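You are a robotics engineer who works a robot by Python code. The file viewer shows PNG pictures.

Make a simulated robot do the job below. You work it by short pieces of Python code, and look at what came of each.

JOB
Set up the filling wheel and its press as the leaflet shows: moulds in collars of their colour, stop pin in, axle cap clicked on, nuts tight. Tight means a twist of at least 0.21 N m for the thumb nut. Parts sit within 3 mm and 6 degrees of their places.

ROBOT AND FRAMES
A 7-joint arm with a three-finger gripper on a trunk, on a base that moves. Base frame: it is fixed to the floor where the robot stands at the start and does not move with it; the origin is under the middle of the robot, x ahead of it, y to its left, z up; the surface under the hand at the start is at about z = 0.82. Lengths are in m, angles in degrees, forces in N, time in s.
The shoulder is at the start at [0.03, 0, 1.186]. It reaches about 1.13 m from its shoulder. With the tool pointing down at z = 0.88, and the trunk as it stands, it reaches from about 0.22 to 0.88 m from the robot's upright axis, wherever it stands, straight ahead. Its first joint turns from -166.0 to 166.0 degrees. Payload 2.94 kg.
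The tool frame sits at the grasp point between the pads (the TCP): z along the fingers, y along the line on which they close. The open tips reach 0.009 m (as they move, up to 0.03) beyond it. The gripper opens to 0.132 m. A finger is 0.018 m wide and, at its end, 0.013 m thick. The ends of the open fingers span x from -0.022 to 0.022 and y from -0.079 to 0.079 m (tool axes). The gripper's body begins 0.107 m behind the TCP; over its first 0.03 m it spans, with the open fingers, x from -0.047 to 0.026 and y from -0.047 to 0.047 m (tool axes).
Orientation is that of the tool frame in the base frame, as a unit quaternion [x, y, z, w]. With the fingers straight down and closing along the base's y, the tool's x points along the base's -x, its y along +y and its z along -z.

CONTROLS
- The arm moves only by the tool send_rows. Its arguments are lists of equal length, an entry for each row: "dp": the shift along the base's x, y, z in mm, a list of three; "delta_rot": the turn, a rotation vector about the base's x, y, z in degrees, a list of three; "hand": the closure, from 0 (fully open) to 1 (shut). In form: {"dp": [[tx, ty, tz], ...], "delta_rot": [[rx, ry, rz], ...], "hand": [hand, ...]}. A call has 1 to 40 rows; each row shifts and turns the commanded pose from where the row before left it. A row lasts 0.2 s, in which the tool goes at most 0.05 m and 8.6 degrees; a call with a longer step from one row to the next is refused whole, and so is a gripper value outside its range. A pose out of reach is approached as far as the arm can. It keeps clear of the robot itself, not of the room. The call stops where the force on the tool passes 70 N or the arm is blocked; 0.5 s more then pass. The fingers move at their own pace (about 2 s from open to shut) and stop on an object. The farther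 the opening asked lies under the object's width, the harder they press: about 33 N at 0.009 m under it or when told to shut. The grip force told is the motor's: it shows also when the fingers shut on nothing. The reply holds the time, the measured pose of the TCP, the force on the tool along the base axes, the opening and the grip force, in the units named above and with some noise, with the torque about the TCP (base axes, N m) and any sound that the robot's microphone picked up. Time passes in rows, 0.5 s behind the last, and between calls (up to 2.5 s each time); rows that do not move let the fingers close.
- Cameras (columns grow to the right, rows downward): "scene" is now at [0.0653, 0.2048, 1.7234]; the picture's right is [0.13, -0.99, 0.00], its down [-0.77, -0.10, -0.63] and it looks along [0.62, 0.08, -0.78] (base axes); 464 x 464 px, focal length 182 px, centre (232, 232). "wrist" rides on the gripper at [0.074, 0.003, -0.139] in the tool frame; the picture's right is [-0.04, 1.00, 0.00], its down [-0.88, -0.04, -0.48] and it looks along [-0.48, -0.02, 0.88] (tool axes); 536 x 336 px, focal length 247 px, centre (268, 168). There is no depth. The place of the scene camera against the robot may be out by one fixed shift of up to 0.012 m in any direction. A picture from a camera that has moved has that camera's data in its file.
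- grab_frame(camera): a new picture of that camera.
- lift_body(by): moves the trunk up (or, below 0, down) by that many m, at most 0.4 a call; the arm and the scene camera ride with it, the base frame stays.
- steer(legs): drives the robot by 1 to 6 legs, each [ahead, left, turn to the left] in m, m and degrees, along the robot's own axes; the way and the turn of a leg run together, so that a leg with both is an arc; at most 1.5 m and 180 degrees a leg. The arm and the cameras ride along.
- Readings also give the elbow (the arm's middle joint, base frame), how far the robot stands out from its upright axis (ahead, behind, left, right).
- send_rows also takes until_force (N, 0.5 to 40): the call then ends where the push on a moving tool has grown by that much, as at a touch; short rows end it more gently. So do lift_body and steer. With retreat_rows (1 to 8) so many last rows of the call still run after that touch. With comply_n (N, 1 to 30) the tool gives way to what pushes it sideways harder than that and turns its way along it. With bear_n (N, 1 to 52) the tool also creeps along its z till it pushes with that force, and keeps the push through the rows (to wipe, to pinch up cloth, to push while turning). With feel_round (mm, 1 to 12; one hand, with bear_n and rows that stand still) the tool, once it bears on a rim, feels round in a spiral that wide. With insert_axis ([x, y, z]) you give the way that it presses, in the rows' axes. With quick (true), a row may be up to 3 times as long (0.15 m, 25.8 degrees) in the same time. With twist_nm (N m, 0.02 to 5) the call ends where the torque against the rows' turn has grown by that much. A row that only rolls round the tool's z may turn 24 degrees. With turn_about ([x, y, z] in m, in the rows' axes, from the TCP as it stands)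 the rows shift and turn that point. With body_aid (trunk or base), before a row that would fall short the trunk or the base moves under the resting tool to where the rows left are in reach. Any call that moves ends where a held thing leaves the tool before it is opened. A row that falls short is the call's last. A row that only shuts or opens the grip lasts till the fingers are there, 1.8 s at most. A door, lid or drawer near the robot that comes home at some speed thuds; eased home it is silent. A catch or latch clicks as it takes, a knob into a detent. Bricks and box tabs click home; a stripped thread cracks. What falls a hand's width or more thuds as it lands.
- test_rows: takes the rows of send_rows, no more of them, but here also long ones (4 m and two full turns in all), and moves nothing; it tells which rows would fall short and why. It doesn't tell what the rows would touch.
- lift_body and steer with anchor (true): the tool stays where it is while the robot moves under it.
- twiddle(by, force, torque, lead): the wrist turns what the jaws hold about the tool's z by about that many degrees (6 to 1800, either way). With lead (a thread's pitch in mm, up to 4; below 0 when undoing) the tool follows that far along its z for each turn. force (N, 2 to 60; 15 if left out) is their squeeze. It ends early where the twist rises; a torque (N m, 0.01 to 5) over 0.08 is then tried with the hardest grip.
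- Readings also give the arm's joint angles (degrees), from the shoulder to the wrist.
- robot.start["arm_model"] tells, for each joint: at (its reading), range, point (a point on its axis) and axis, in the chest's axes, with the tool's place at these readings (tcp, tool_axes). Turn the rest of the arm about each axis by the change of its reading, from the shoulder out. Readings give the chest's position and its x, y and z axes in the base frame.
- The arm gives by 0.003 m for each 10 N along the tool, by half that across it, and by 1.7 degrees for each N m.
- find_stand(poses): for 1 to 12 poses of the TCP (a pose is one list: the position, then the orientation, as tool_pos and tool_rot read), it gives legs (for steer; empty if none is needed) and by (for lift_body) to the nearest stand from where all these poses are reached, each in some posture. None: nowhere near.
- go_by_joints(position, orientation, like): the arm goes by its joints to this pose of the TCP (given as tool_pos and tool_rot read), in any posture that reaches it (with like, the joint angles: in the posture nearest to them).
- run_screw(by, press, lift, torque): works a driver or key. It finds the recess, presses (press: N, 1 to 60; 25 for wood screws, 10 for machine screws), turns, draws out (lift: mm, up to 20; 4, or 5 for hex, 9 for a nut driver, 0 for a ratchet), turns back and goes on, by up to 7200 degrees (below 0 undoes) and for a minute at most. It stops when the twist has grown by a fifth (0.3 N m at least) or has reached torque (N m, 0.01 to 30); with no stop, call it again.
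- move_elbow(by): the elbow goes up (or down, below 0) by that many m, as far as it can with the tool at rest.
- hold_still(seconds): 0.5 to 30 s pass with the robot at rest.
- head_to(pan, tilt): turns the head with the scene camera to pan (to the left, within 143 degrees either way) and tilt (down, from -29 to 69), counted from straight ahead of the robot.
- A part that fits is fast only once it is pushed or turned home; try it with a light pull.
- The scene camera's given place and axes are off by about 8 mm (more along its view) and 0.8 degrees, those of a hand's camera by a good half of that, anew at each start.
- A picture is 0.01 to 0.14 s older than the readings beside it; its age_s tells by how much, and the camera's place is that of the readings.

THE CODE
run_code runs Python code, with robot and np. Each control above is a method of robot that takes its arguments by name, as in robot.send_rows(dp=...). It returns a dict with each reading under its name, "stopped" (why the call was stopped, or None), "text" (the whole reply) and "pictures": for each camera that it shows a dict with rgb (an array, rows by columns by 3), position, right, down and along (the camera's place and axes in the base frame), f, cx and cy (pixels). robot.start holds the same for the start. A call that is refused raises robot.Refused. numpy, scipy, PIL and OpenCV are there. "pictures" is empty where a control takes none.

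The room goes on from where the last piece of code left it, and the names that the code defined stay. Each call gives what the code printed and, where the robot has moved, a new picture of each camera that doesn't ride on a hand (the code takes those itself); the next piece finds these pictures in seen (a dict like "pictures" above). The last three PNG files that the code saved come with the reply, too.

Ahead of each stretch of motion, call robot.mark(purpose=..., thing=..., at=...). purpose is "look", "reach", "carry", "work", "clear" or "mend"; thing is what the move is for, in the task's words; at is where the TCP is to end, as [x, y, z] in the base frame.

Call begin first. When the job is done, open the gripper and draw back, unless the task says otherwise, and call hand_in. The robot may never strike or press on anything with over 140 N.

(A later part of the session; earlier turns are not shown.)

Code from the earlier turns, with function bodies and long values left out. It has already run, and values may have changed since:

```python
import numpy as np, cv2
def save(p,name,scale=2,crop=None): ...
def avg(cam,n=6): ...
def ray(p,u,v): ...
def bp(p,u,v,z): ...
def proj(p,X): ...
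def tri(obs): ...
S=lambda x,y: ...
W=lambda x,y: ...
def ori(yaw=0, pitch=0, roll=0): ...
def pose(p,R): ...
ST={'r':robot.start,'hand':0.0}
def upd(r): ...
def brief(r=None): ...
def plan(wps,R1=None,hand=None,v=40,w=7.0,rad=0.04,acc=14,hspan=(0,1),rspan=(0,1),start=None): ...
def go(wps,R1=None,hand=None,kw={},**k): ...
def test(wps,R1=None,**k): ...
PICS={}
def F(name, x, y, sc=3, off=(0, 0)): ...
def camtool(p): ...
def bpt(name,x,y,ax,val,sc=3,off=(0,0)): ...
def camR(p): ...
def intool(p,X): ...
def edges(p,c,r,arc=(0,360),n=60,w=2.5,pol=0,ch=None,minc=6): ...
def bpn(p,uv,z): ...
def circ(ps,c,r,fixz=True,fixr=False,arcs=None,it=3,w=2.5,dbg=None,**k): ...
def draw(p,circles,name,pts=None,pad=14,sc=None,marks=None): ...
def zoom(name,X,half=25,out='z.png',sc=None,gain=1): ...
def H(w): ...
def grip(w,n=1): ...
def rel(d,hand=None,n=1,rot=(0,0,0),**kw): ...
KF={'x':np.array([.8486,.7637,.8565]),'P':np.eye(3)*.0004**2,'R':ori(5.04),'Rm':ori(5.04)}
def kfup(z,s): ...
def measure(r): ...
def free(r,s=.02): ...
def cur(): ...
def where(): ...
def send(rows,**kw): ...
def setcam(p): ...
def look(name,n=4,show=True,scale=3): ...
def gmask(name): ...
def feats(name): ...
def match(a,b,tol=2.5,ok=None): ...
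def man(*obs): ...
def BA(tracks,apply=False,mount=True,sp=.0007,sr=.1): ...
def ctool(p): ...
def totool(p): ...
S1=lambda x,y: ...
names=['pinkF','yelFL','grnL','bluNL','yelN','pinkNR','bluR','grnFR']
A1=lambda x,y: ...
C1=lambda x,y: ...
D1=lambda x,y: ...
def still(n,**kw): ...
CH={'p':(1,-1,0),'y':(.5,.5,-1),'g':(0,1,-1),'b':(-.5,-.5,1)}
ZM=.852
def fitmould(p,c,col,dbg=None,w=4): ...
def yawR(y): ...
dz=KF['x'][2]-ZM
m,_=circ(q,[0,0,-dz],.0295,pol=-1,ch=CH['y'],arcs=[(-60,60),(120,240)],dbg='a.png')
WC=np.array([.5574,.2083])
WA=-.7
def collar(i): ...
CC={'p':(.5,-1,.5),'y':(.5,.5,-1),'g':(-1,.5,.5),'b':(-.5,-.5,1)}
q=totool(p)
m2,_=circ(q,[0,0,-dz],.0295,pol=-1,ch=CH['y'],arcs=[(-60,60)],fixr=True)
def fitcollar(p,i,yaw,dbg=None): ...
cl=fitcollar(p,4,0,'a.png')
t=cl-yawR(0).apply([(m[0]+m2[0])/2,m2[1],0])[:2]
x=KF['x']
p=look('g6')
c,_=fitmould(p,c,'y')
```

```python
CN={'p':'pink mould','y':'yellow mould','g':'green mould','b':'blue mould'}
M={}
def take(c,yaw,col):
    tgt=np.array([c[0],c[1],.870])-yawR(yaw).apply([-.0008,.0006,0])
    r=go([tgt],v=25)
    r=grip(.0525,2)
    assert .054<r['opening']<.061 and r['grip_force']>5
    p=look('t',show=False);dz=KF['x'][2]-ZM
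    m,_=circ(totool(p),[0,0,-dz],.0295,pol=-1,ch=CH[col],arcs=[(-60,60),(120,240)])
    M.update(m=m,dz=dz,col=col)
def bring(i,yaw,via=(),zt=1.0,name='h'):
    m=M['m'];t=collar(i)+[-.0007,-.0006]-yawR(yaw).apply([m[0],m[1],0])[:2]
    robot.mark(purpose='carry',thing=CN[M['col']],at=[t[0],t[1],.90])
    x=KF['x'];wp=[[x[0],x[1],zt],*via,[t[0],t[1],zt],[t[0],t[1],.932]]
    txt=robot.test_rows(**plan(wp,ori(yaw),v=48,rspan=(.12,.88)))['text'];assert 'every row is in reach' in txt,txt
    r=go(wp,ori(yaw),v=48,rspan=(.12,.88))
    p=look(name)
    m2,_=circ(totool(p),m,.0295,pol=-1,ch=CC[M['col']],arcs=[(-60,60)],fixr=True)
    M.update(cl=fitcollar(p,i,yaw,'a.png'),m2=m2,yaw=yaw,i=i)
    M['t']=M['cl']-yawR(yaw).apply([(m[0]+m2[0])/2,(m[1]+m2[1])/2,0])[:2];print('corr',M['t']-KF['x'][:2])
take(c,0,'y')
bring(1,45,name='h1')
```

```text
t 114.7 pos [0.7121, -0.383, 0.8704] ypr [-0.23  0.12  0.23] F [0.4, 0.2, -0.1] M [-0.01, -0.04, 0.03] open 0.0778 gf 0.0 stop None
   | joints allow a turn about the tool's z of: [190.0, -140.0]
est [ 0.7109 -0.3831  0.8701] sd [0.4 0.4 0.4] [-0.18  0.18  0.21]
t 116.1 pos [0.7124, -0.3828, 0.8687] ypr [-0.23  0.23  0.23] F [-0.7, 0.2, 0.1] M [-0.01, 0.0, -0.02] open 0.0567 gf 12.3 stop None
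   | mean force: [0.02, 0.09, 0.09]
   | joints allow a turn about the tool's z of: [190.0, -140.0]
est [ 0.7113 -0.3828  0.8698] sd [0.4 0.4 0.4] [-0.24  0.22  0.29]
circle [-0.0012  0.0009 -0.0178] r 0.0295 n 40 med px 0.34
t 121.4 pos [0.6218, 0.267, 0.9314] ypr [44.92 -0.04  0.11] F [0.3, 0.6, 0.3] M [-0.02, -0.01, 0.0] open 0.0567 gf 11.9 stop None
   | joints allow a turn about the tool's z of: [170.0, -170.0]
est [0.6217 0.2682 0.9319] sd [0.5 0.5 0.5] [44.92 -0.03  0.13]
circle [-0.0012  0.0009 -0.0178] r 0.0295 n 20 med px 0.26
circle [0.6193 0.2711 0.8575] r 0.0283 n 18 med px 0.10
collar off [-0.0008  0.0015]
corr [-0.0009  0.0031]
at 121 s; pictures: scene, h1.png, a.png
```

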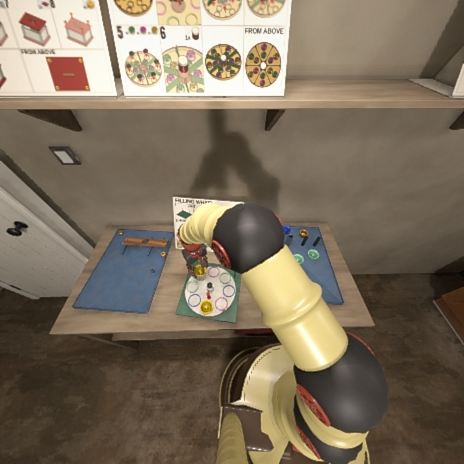

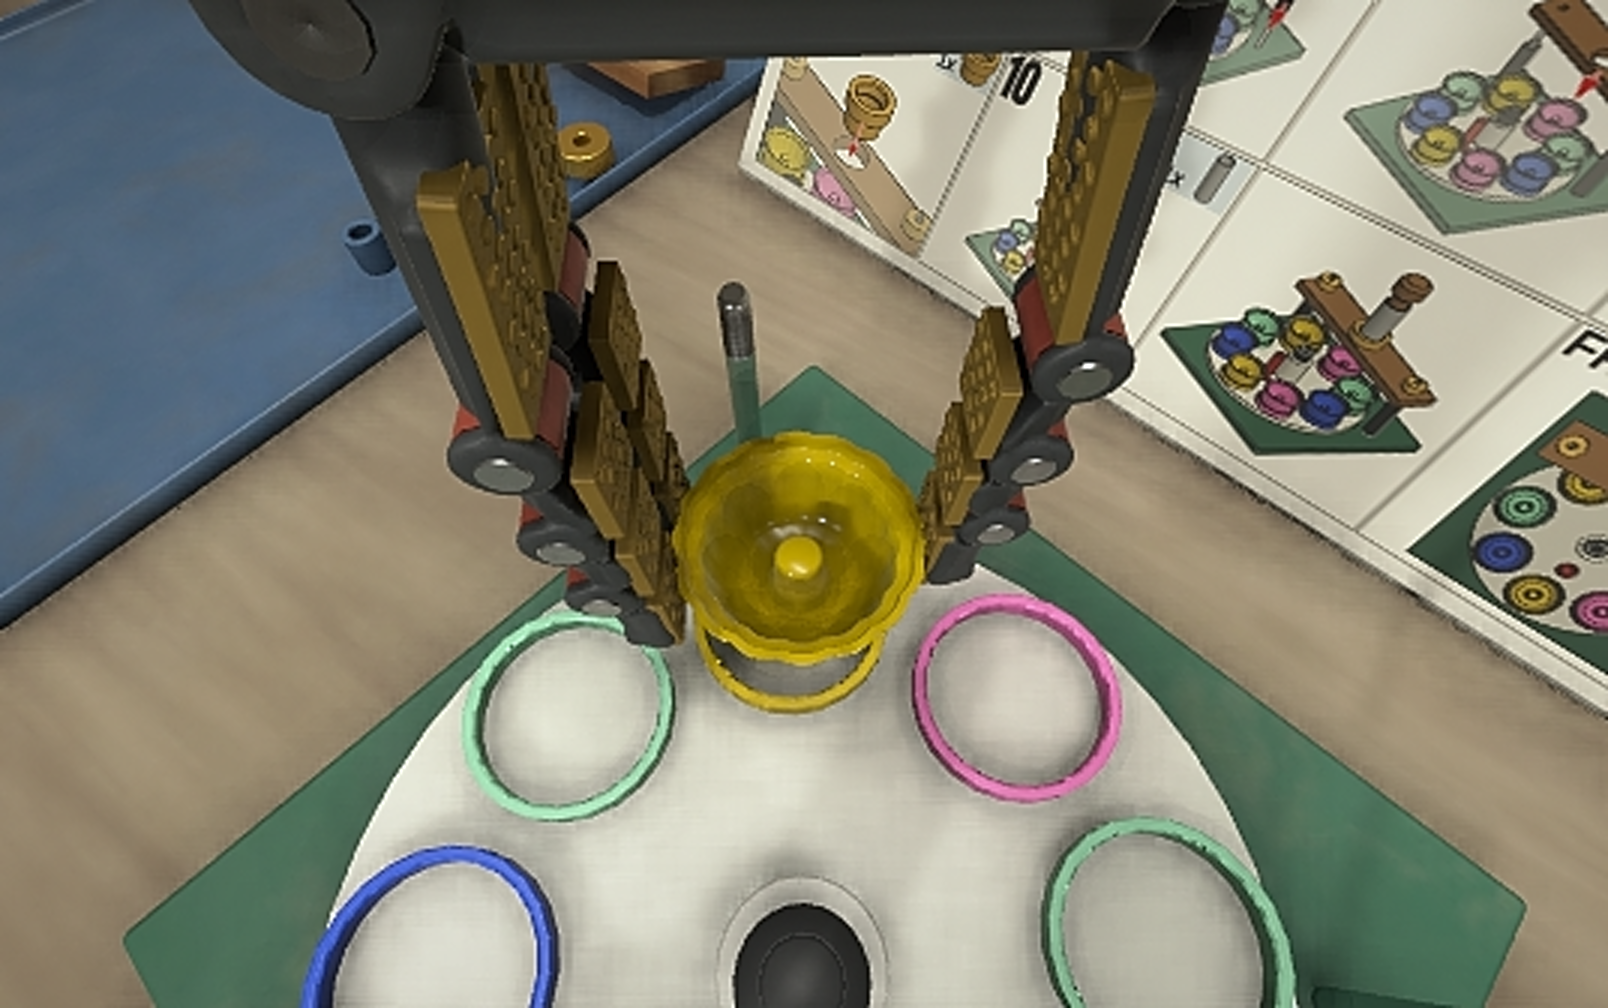

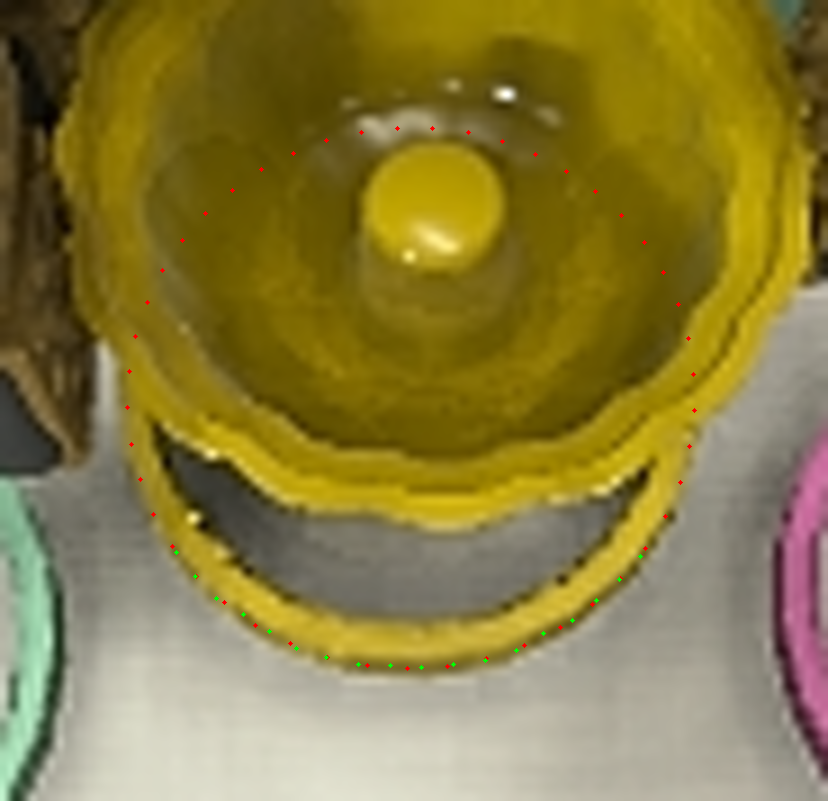

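```python
def setdown(op=.073):
    t=M['t'];zf=.852+M['dz']+.0302
    assert np.linalg.norm(t-KF['x'][:2])<.006
    r=go([[*t,.919],[*t,zf]],v=10,rad=.005,kw=dict(until_force=4))
    if r['stopped']: raise RuntimeError('stopped early')
    robot.mark(purpose='clear',thing=CN[M['col']],at=[t[0],t[1],1.0])
    r=grip(op)
    p=look('s%d'%M['i'],show=False);zoom('s%d'%M['i'],(800,580),70,'b.png');yaw=M['yaw']
    a,_=circ(p,[*M['cl'],.8835],.0295,pol=-1,ch=CC[M['col']],arcs=[(yaw-60,yaw+60)],fixr=True)
    b=fitcollar(p,M['i'],yaw);print('mould - collar',a[:2]-b)
def fetch(c,col,yaw=0,via=(),zt=1.0,name='g',op=.078):
    robot.mark(purpose='reach',thing=CN[col],at=[c[0],c[1],.87])
    x=KF['x'];wp=[[x[0],x[1],zt],*via,[c[0],c[1],zt],[c[0],c[1],.915]]
    txt=robot.test_rows(**plan(wp,ori(yaw),v=48,rspan=(.12,.88)))['text'];assert 'every row is in reach' in txt,txt
    r=go(wp,ori(yaw),v=48,rspan=(.12,.88),hand=H(op),hspan=(.3,1))
    p=look(name);c2,rr=fitmould(p,c,col);print('moved',c2[:2]-c[:2]);return c2
setdown()
c,_=fitmould(PICS['g1'],bp(*F('g1',711,159),ZM),'g')
c=fetch(c,'g',0,name='g7')
```

```text
t 123.2 pos [0.6186, 0.2719, 0.9018] ypr [44.92  0.06  0.15] F [0.0, 0.3, -0.3] M [-0.01, -0.04, 0.0] open 0.0567 gf 12.3 stop None
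   | joints allow a turn about the tool's z of: [170.0, -170.0]
est [0.6197 0.2716 0.9008] sd [0.4 0.4 0.4] [44.92  0.03  0.09]
t 123.9 pos [0.6188, 0.2718, 0.9019] ypr [44.92  0.21  0.09] F [0.2, -0.6, -0.6] M [-0.02, -0.01, 0.0] open 0.0726 gf 0.0 stop None
   | mean force: [-0.37, -0.05, -0.04]
   | joints allow a turn about the tool's z of: [170.0, -170.0]
est [0.6194 0.2716 0.9012] sd [0.4 0.4 0.4] [44.92  0.14  0.06]
b.png sc 6 off (196, 123)
circle [0.6163 0.27   0.8835] r 0.0295 n 20 med px 0.39
circle [0.6198 0.2714 0.8575] r 0.0283 n 18 med px 0.37
collar off [-0.0004  0.0018]
mould - collar [-0.0035 -0.0014]
circle [ 0.8222 -0.322   0.852 ] r 0.0298 n 52 med px 0.13
t 129.0 pos [0.8233, -0.3213, 0.914] ypr [0.11 0.11 0.  ] F [0.0, 0.7, 0.1] M [0.0, 0.0, 0.02] open 0.0777 gf 0.1 stop None
   | joints allow a turn about the tool's z of: [180.0, -150.0]
est [ 0.8231 -0.3209  0.9143] sd [0.5 0.5 0.5] [ 0.12  0.1  -0.  ]
circle [ 0.8218 -0.3222  0.852 ] r 0.0295 n 60 med px 0.28
moved [-0.0004 -0.0003]
at 129 s; pictures: scene, b.png, g7.png
```

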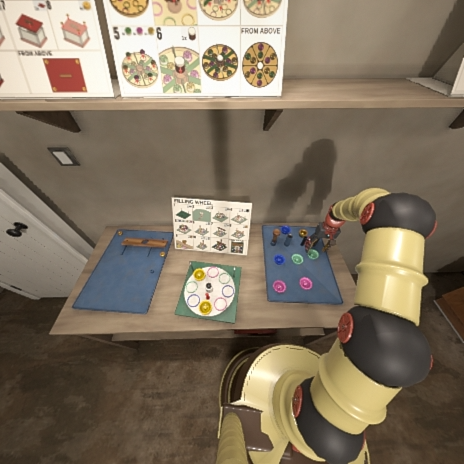

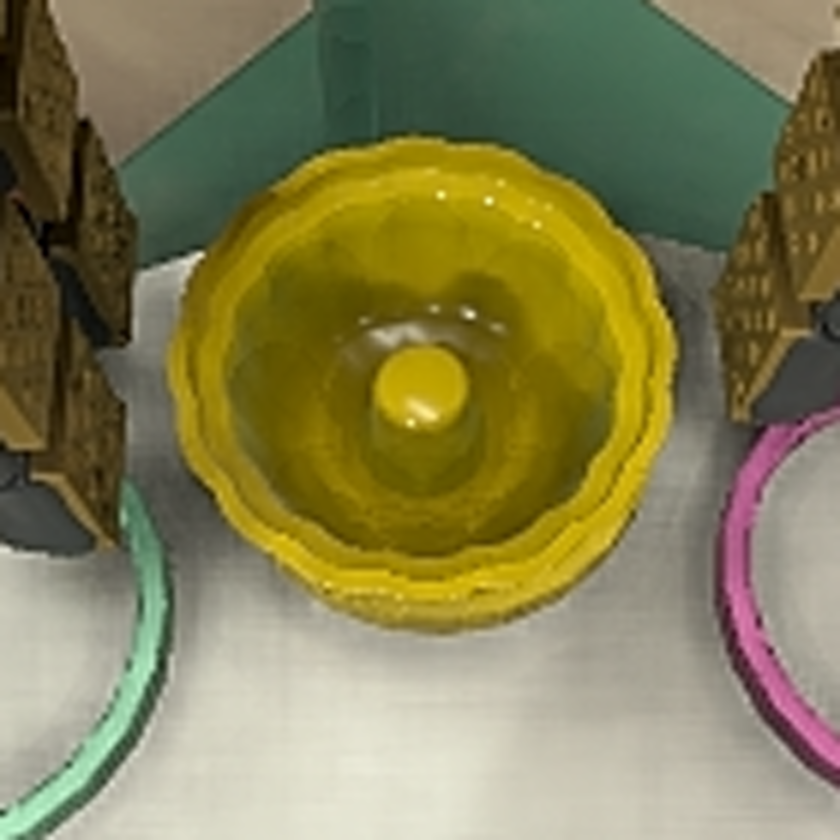

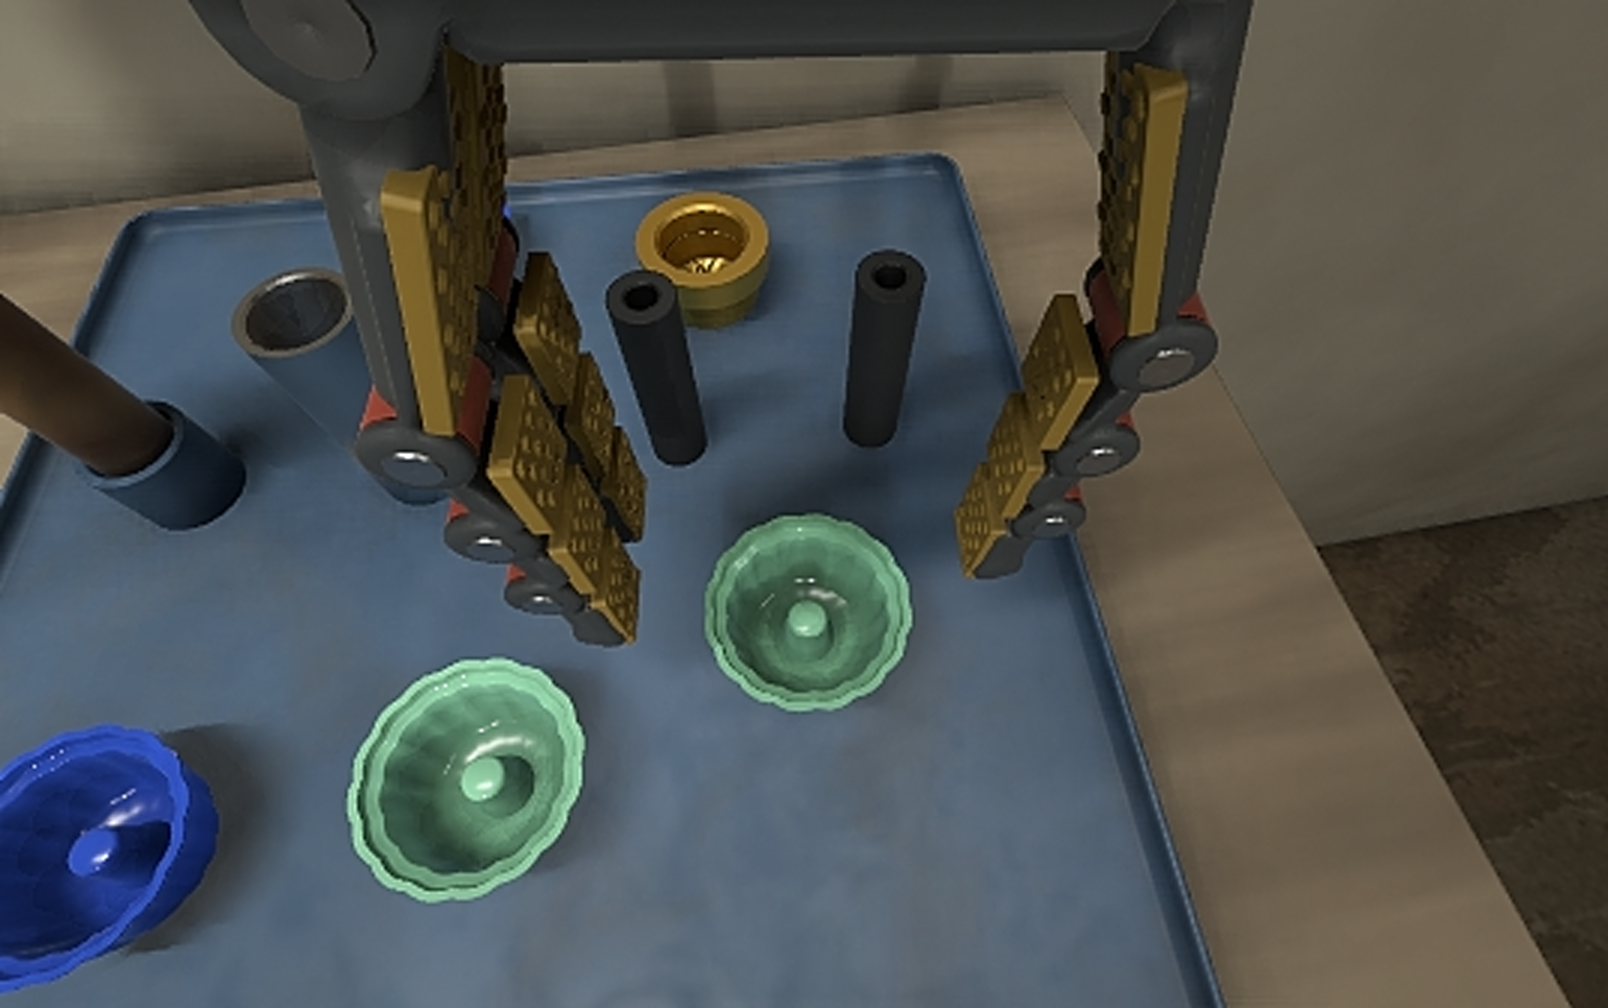

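```python
take(c,0,'g')
bring(7,-45,name='h7')
```

```text
t 130.2 pos [0.822, -0.3224, 0.8699] ypr [0.11 0.11 0.11] F [-0.2, 0.2, -0.3] M [0.01, 0.01, -0.02] open 0.0777 gf 0.1 stop None
   | joints allow a turn about the tool's z of: [180.0, -150.0]
est [ 0.8224 -0.3225  0.8701] sd [0.4 0.4 0.4] [0.14 0.11 0.08]
t 131.3 pos [0.8222, -0.3243, 0.8709] ypr [0.11 0.11 0.11] F [-0.6, 0.1, 2.1] M [0.01, 0.03, 0.0] open 0.0572 gf 11.7 stop None
   | mean force: [0.17, -0.34, 0.33]
   | joints allow a turn about the tool's z of: [180.0, -150.0]
est [ 0.8222 -0.3231  0.8704] sd [0.4 0.4 0.4] [0.14 0.13 0.1 ]
circle [ 0.0003  0.0005 -0.0184] r 0.0295 n 40 med px 0.29
t 136.0 pos [0.6183, 0.1446, 0.9312] ypr [-44.77  -0.13  -0.32] F [0.4, -0.6, -0.4] M [0.01, -0.01, 0.03] open 0.0572 gf 11.6 stop None
   | joints allow a turn about the tool's z of: [90.0, -250.0]
est [0.6181 0.1449 0.9315] sd [0.5 0.5 0.5] [-44.77  -0.18  -0.24]
numpy/_core/fromnumeric.py:3860: RuntimeWarning: Mean of empty slice.
  return _methods._mean(a, axis=axis, dtype=dtype,
numpy/_core/_methods.py:144: RuntimeWarning: invalid value encountered in scalar divide
  ret = ret.dtype.type(ret / rcount)
circle [ 0.0003  0.0005 -0.0184] r 0.0295 n 0 med px nan
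circle [0.6211 0.1441 0.8575] r 0.0283 n 18 med px 0.19
collar off [ 0.0024 -0.0014]
corr [ 0.0024 -0.0009]
at 136 s; pictures: scene, h7.png, a.png
```

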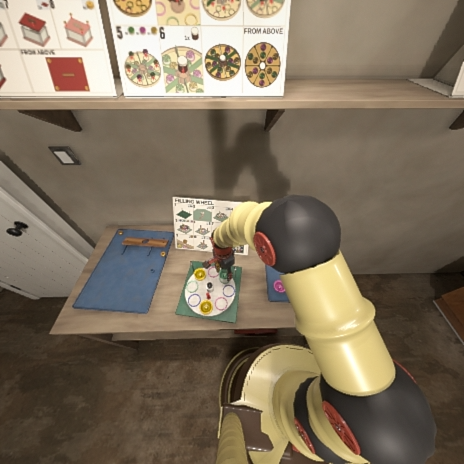

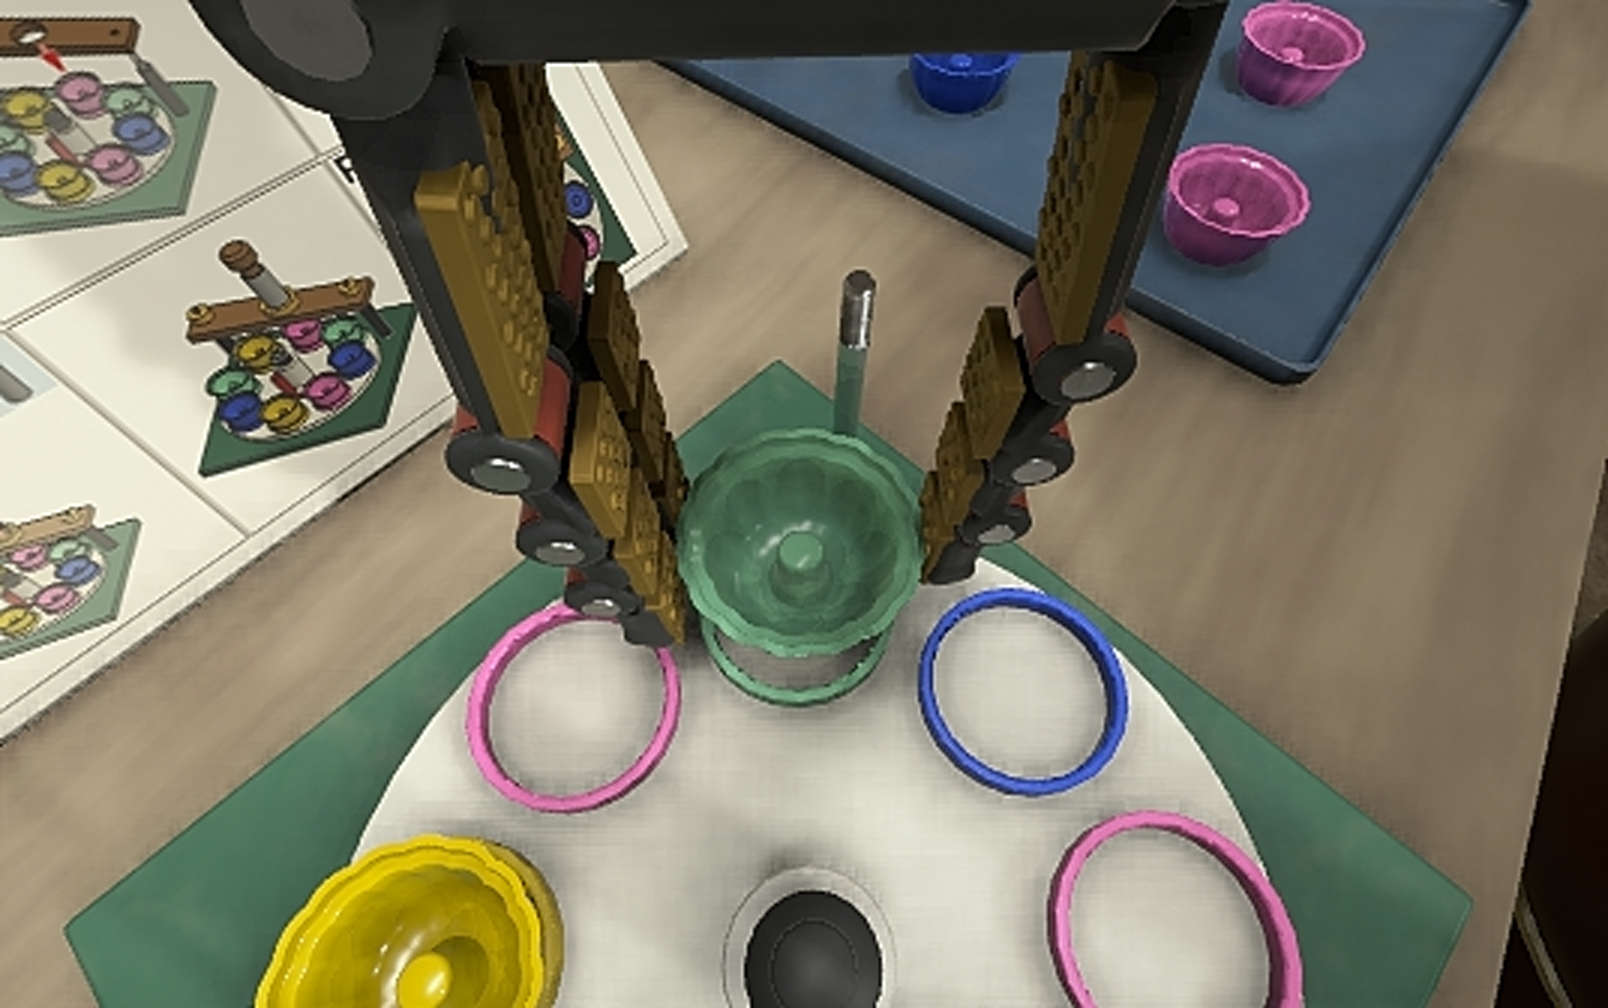

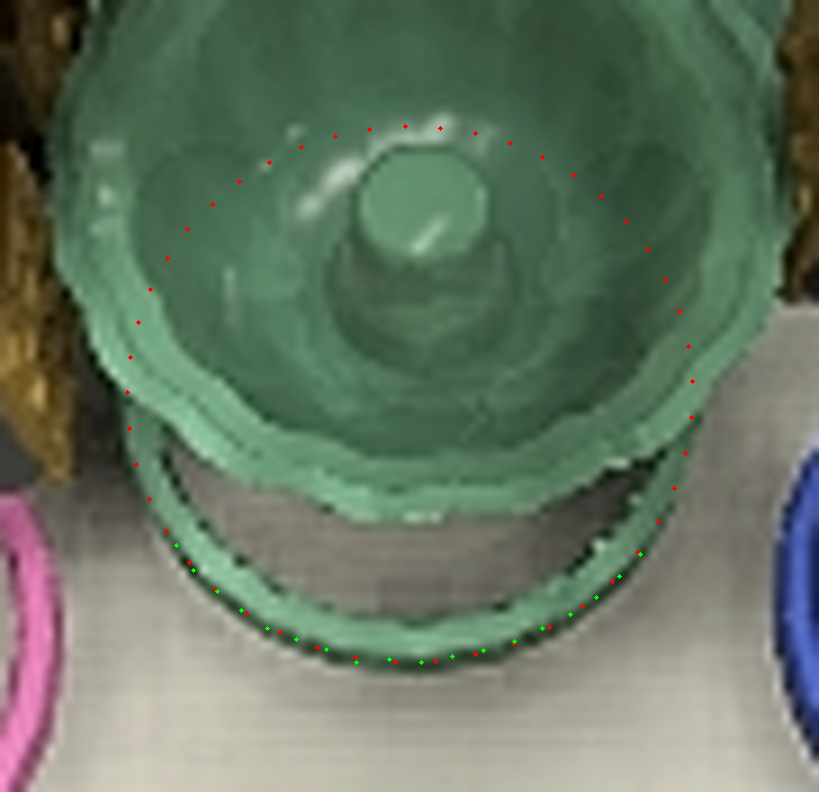

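```python
def fitcollar(p,i,yaw,dbg=None):
    ch=(0,0,1) if names[i][0]=='y' else ((0,1,0) if names[i][0]=='p' else (1,0,0))
    c,_=circ(p,[*collar(i),.8575],.0285,w=3,pol=1,ch=ch,arcs=[(yaw+125,yaw+235)],fixr=True,dbg=dbg);print('collar off',c[:2]-collar(i));return c[:2]
def fullcollar(p,i,z=.8612):
    ch=(0,0,1) if names[i][0]=='y' else ((0,1,0) if names[i][0]=='p' else (1,0,0))
    c,r_=circ(p,[*collar(i),z],.029,w=2,pol=1,ch=ch);print('  ',i,'off',c[:2]-collar(i));return c[:2]-collar(i)
p=PICS['h7'];cl=fitcollar(p,7,-45,'a.png')
for i in(0,6,5): fullcollar(p,i)
print('h1');p=PICS['h1'];fitcollar(p,1,45)
for i in(0,2,3,7): fullcollar(p,i)
print('yel FL')
circ([PICS['s1'],PICS['h7']],[*collar(1),.883],.0295,fixz=False,w=4,pol=1,ch=(0,0,1),arcs=[(-20,80)],dbg='b.png')
circ(totool(PICS['h7']),M['m'],.0295,arcs=[(130,230)],fixr=True,pol=-1,ch=CC['g'])
```

```text
circle [0.6204 0.1447 0.8575] r 0.0285 n 18 med px 0.08
collar off [ 0.0017 -0.0008]
circle [0.6448 0.2065 0.8612] r 0.0278 n 49 med px 0.22
   0 off [-0.0002 -0.0007]
circle [0.5567 0.1206 0.8612] r 0.0290 n 44 med px 0.53
   6 off [0.0004 0.    ]
circle [0.4946 0.1485 0.8612] r 0.0294 n 30 med px 0.28
   5 off [-0.0001  0.0014]
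h1
circle [0.619  0.2707 0.8575] r 0.0285 n 18 med px 0.10
collar off [-0.0012  0.0011]
circle [0.6444 0.2086 0.8612] r 0.0293 n 52 med px 0.27
   0 off [-0.0006  0.0014]
circle [0.5575 0.2949 0.8612] r 0.0277 n 49 med px 0.27
   2 off [-0.0009 -0.0011]
circle [0.4957 0.2701 0.8612] r 0.0285 n 36 med px 0.23
   3 off [-0.0004 -0.0009]
circle [0.6175 0.1457 0.8612] r 0.0303 n 43 med px 0.15
   7 off [-0.0011  0.0002]
yel FL
circle [0.625  0.2749 0.8712] r 0.0285 n 29 med px 0.44
circle [ 0.0006  0.0009 -0.0184] r 0.0295 n 14 med px 0.15
at 136 s; pictures: a.png, b.png
```

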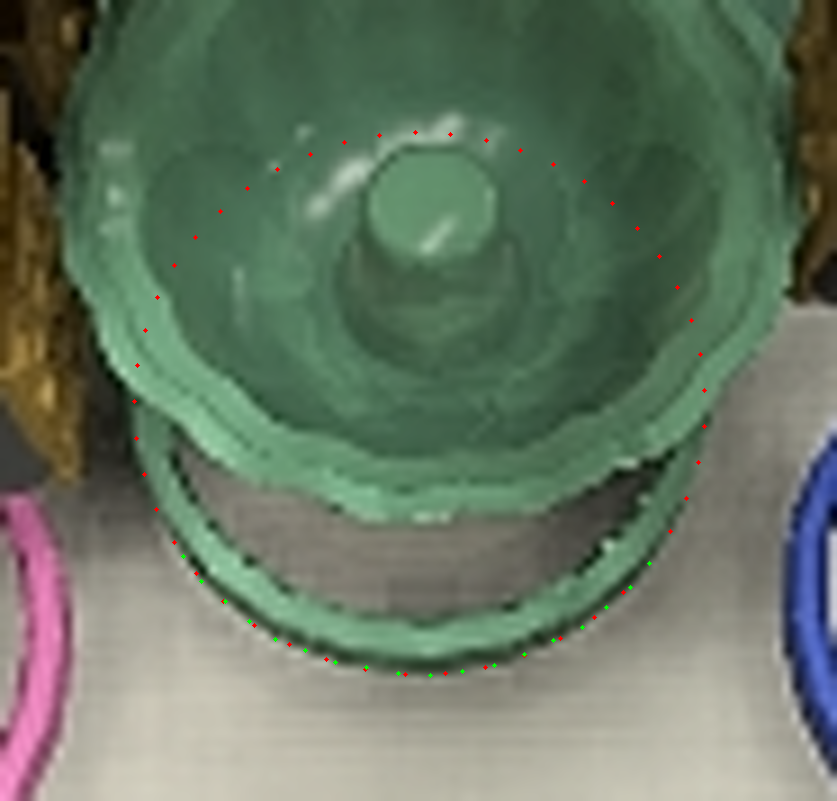

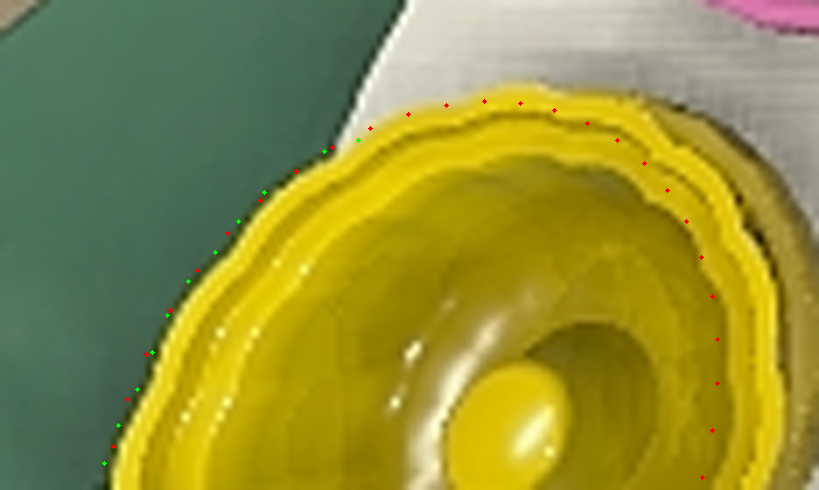

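```python
print('yelFL knob',*tri([F('s1',422,388,6,(196,123)),F('h7',425,982)]),collar(1))
def setdown(op=.073):
    t=M['t'];zf=.852+M['dz']+.029
    assert np.linalg.norm(t-KF['x'][:2])<.006
    r=go([[*t,.919],[*t,zf]],v=10,rad=.005,kw=dict(until_force=4))
    if r['stopped'] and KF['x'][2]>zf+.003: raise RuntimeError('stopped early')
    look('u%d'%M['i'],show=False);zoom('u%d'%M['i'],(800,580),70,'a.png')
    robot.mark(purpose='clear',thing=CN[M['col']],at=[t[0],t[1],1.0])
    r=grip(op)
    p=look('s%d'%M['i'],show=False);zoom('s%d'%M['i'],(800,580),70,'b.png');yaw=M['yaw']
M['t']=collar(7)+[.001,-.0005]-yawR(-45).apply([.0004,.0007,0])[:2]
setdown()
```

```text
yelFL knob [0.6266 0.2798 0.8408] [array([-0.1, -0.5]), array([ 0.6, -0.1])] [0.6202 0.2696]
t 137.6 pos [0.6191, 0.1442, 0.8993] ypr [-44.92  -0.3   -0.12] F [0.4, 0.0, 1.0] M [-0.02, 0.01, -0.02] open 0.0572 gf 11.4 stop None
   | joints allow a turn about the tool's z of: [90.0, -250.0]
est [0.6188 0.1447 0.8994] sd [0.4 0.4 0.4] [-44.94  -0.2   -0.12]
a.png sc 6 off (196, 123)
t 138.7 pos [0.6179, 0.145, 0.8977] ypr [-44.92  -0.19  -0.17] F [0.7, 0.1, -0.3] M [0.02, 0.05, 0.0] open 0.073 gf 0.0 stop None
   | mean force: [-0.11, -0.02, 0.48]
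   | joints allow a turn about the tool's z of: [90.0, -250.0]
est [0.6185 0.1448 0.8991] sd [0.4 0.4 0.4] [-44.85  -0.16  -0.17]
b.png sc 6 off (196, 123)
at 139 s; pictures: scene, a.png, b.png
```

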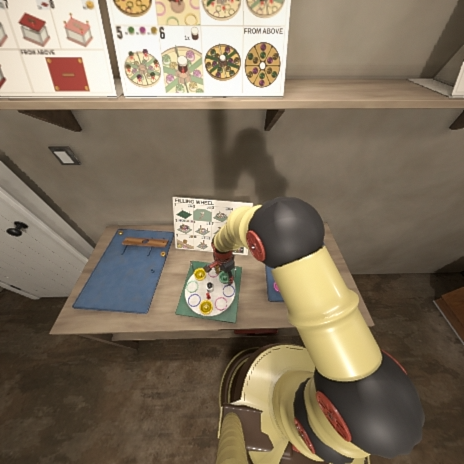

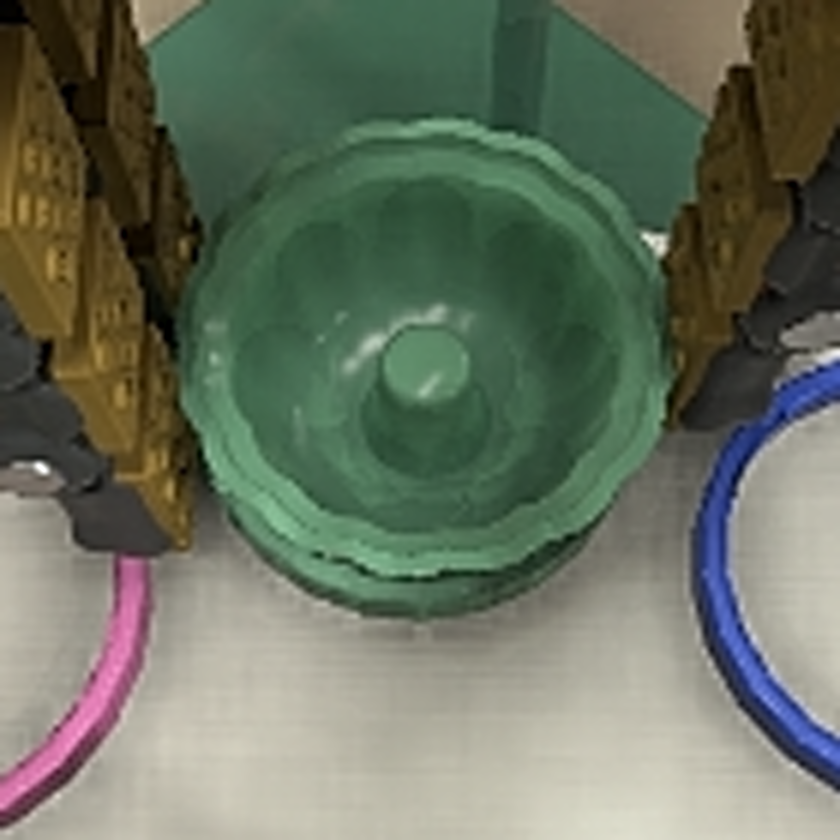

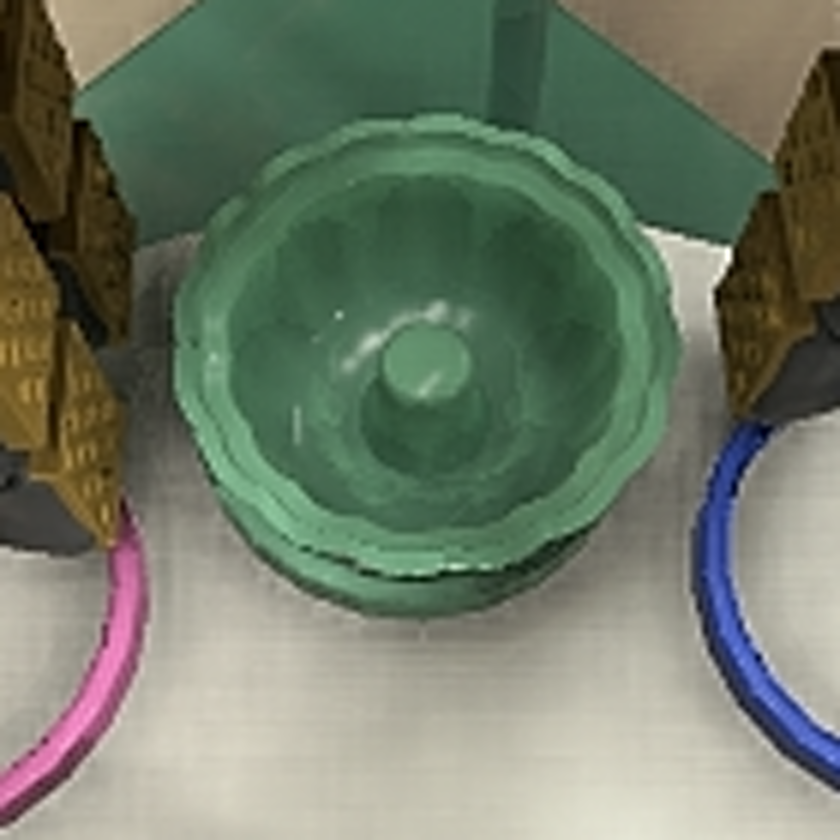

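```python
PL=np.array([.6485,.3136]);PR=np.array([.6455,.0967]);PIN=np.array([.5164,.2087])
def clearance(c,yaw,obs,h0=.0285,h1=.0365):
    Rm=yawR(-yaw).as_matrix()[:2,:2];best=1
    for o,r_ in obs:
        q=Rm@(np.array(o)-c)
        for (x0,x1,y0,y1) in [(-.026,.026,h0,h1+.024),(-.013,.013,-h1-.024,-h0)]:
            d=np.hypot(max(x0-q[0],0,q[0]-x1),max(y0-q[1],0,q[1]-y1))-r_;best=min(best,d)
    return best
placed=[4,1,7]
for i in [0,5,2,6,3]:
    obs=[(collar(j),.0305) for j in placed]+[(WC,.018),(PIN,.007),(PL,.004),(PR,.004)]
    print(names[i],{y:round(clearance(collar(i),y,obs)*1000) for y in range(-105,106,15)});placed.append(i)
```

```text
pinkF {-105: 8, -90: 9, -75: 8, -60: -3, -45: -18, -30: -24, -15: -25, 0: -29, 15: -24, 30: -25, 45: -29, 60: -15, 75: -3, 90: 5, 105: -4}
pinkNR {-105: 10, -90: 17, -75: 5, -60: 6, -45: -5, -30: -4, -15: -16, 0: -29, 15: -24, 30: -25, 45: -29, 60: -15, 75: -3, 90: 6, 105: 15}
grnL {-105: -25, -90: -29, -75: -15, -60: -3, -45: 6, -30: 15, -15: 8, 0: 9, 15: 8, 30: -3, 45: -18, 60: -24, 75: -25, 90: -17, 105: -2}
bluR {-105: -25, -90: -29, -75: -24, -60: -25, -45: -29, -30: -15, -15: -3, 0: 5, 15: -4, 30: -16, 45: -29, 60: -24, 75: -25, 90: -29, 105: -24}
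bluNL {-105: -16, -90: -29, -75: -24, -60: -25, -45: -29, -30: -24, -15: -25, 0: -17, 15: -2, 30: -3, 45: 9, 60: 8, 75: -3, 90: -18, 105: -24}
at 139 s; pictures: none, as the robot has not moved
```

```python
c=fetch(np.array([.6135,-.127]),'p',-90,name='g8')
```

```text
t 141.7 pos [0.6156, -0.1273, 0.9141] ypr [-90.16  -0.32  -0.16] F [1.0, 0.8, -0.5] M [0.03, 0.01, 0.01] open 0.078 gf 0.1 stop None
   | joints allow a turn about the tool's z of: [80.0, -260.0]
est [ 0.6148 -0.1269  0.9149] sd [0.5 0.5 0.5] [-90.09  -0.36  -0.16]
circle [ 0.6134 -0.1296  0.852 ] r 0.0294 n 60 med px 0.27
moved [-0.0001 -0.0026]
at 142 s; pictures: scene, g8.png
```

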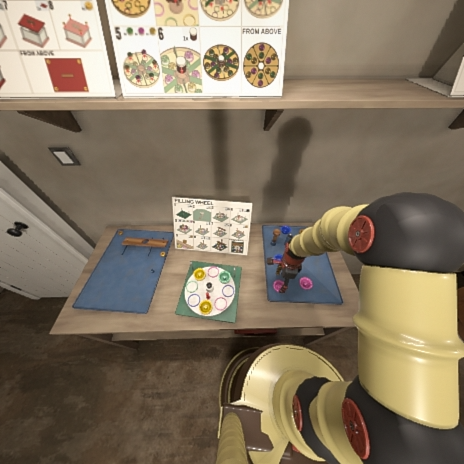

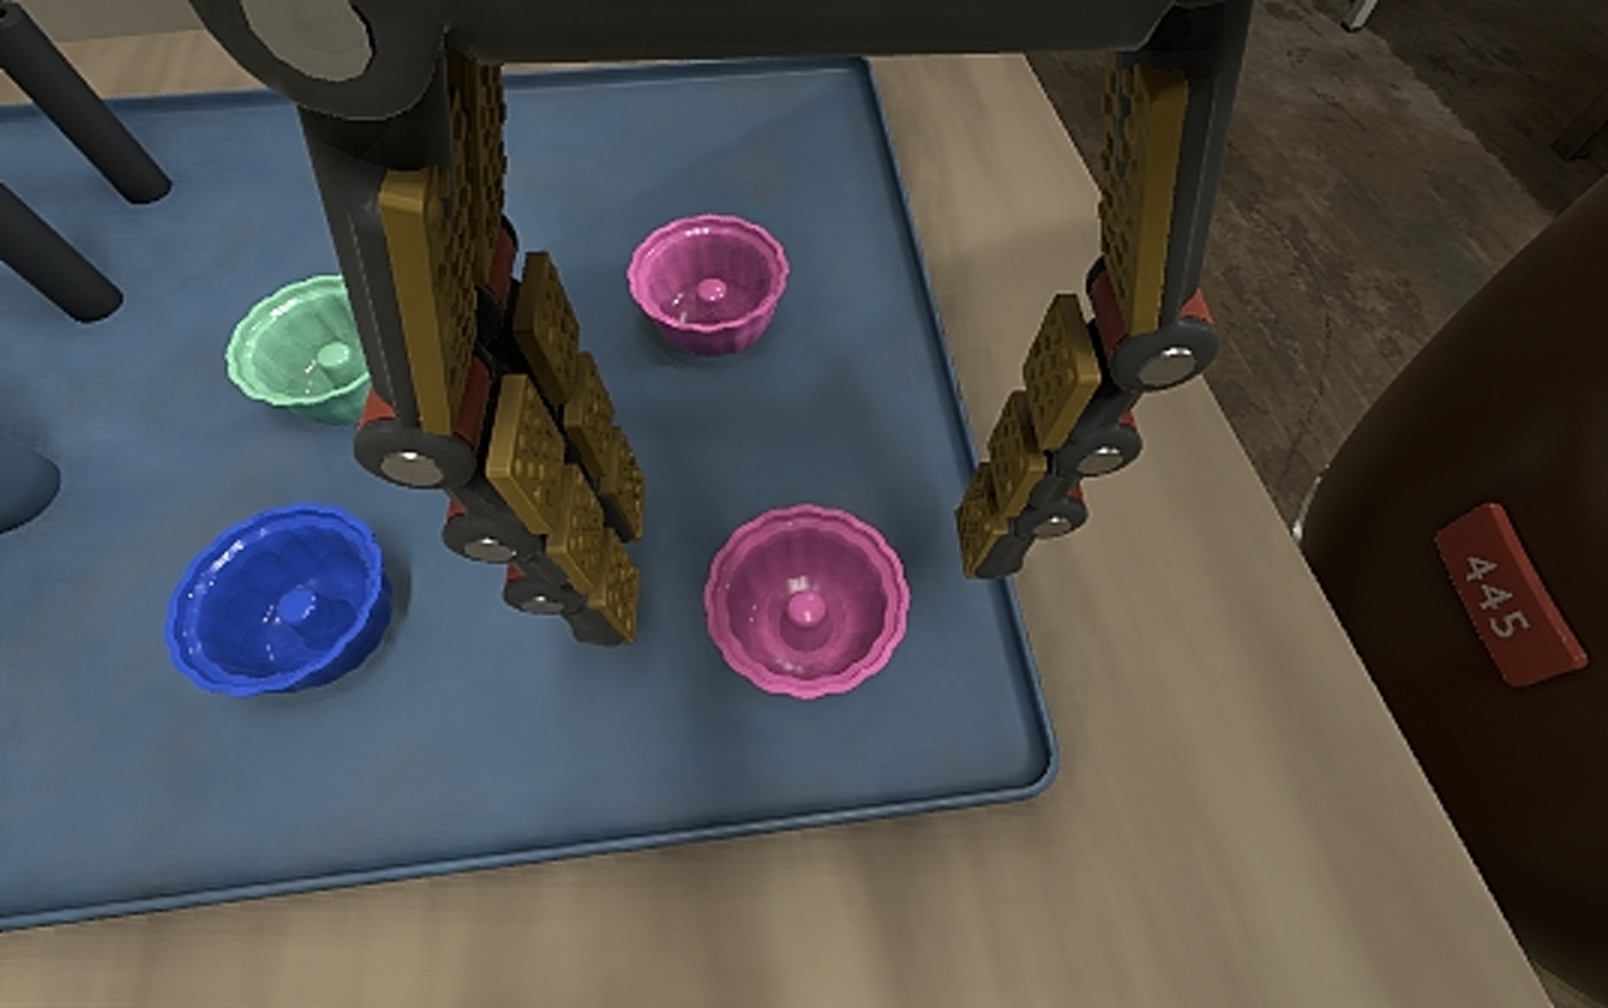

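```python
take(c,-90,'p')
bring(0,-90,name='h0')
```

```text
t 142.8 pos [0.6116, -0.1285, 0.8699] ypr [-90.    -0.41  -0.24] F [-0.5, -0.5, -0.3] M [-0.02, 0.01, -0.02] open 0.078 gf 0.0 stop None
   | joints allow a turn about the tool's z of: [80.0, -260.0]
est [ 0.6119 -0.1296  0.8704] sd [0.4 0.4 0.4] [-90.06  -0.38  -0.22]
t 144.0 pos [0.6114, -0.1283, 0.8698] ypr [-90.16  -0.24  -0.24] F [0.0, 0.1, -0.5] M [0.0, 0.03, 0.06] open 0.0556 gf 9.1 stop None
   | mean force: [-0.08, 0.11, -0.15]
   | joints allow a turn about the tool's z of: [80.0, -260.0]
est [ 0.6116 -0.1292  0.8705] sd [0.4 0.4 0.4] [-90.14  -0.26  -0.27]
circle [-0.0003  0.0004 -0.0185] r 0.0294 n 40 med px 0.24
t 147.2 pos [0.6433, 0.2063, 0.9314] ypr [-90.16  -0.32  -0.32] F [0.3, -0.7, -0.5] M [-0.01, 0.02, 0.02] open 0.0556 gf 8.8 stop None
   | joints allow a turn about the tool's z of: [40.0, -300.0]
est [0.643  0.2066 0.9316] sd [0.5 0.5 0.5] [-90.08  -0.28  -0.32]
circle [-0.0004  0.0005 -0.0185] r 0.0295 n 20 med px 0.24
circle [0.6477 0.2077 0.8575] r 0.0285 n 18 med px 0.09
collar off [0.0026 0.0004]
corr [0.0042 0.0007]
at 147 s; pictures: scene, h0.png, a.png
```

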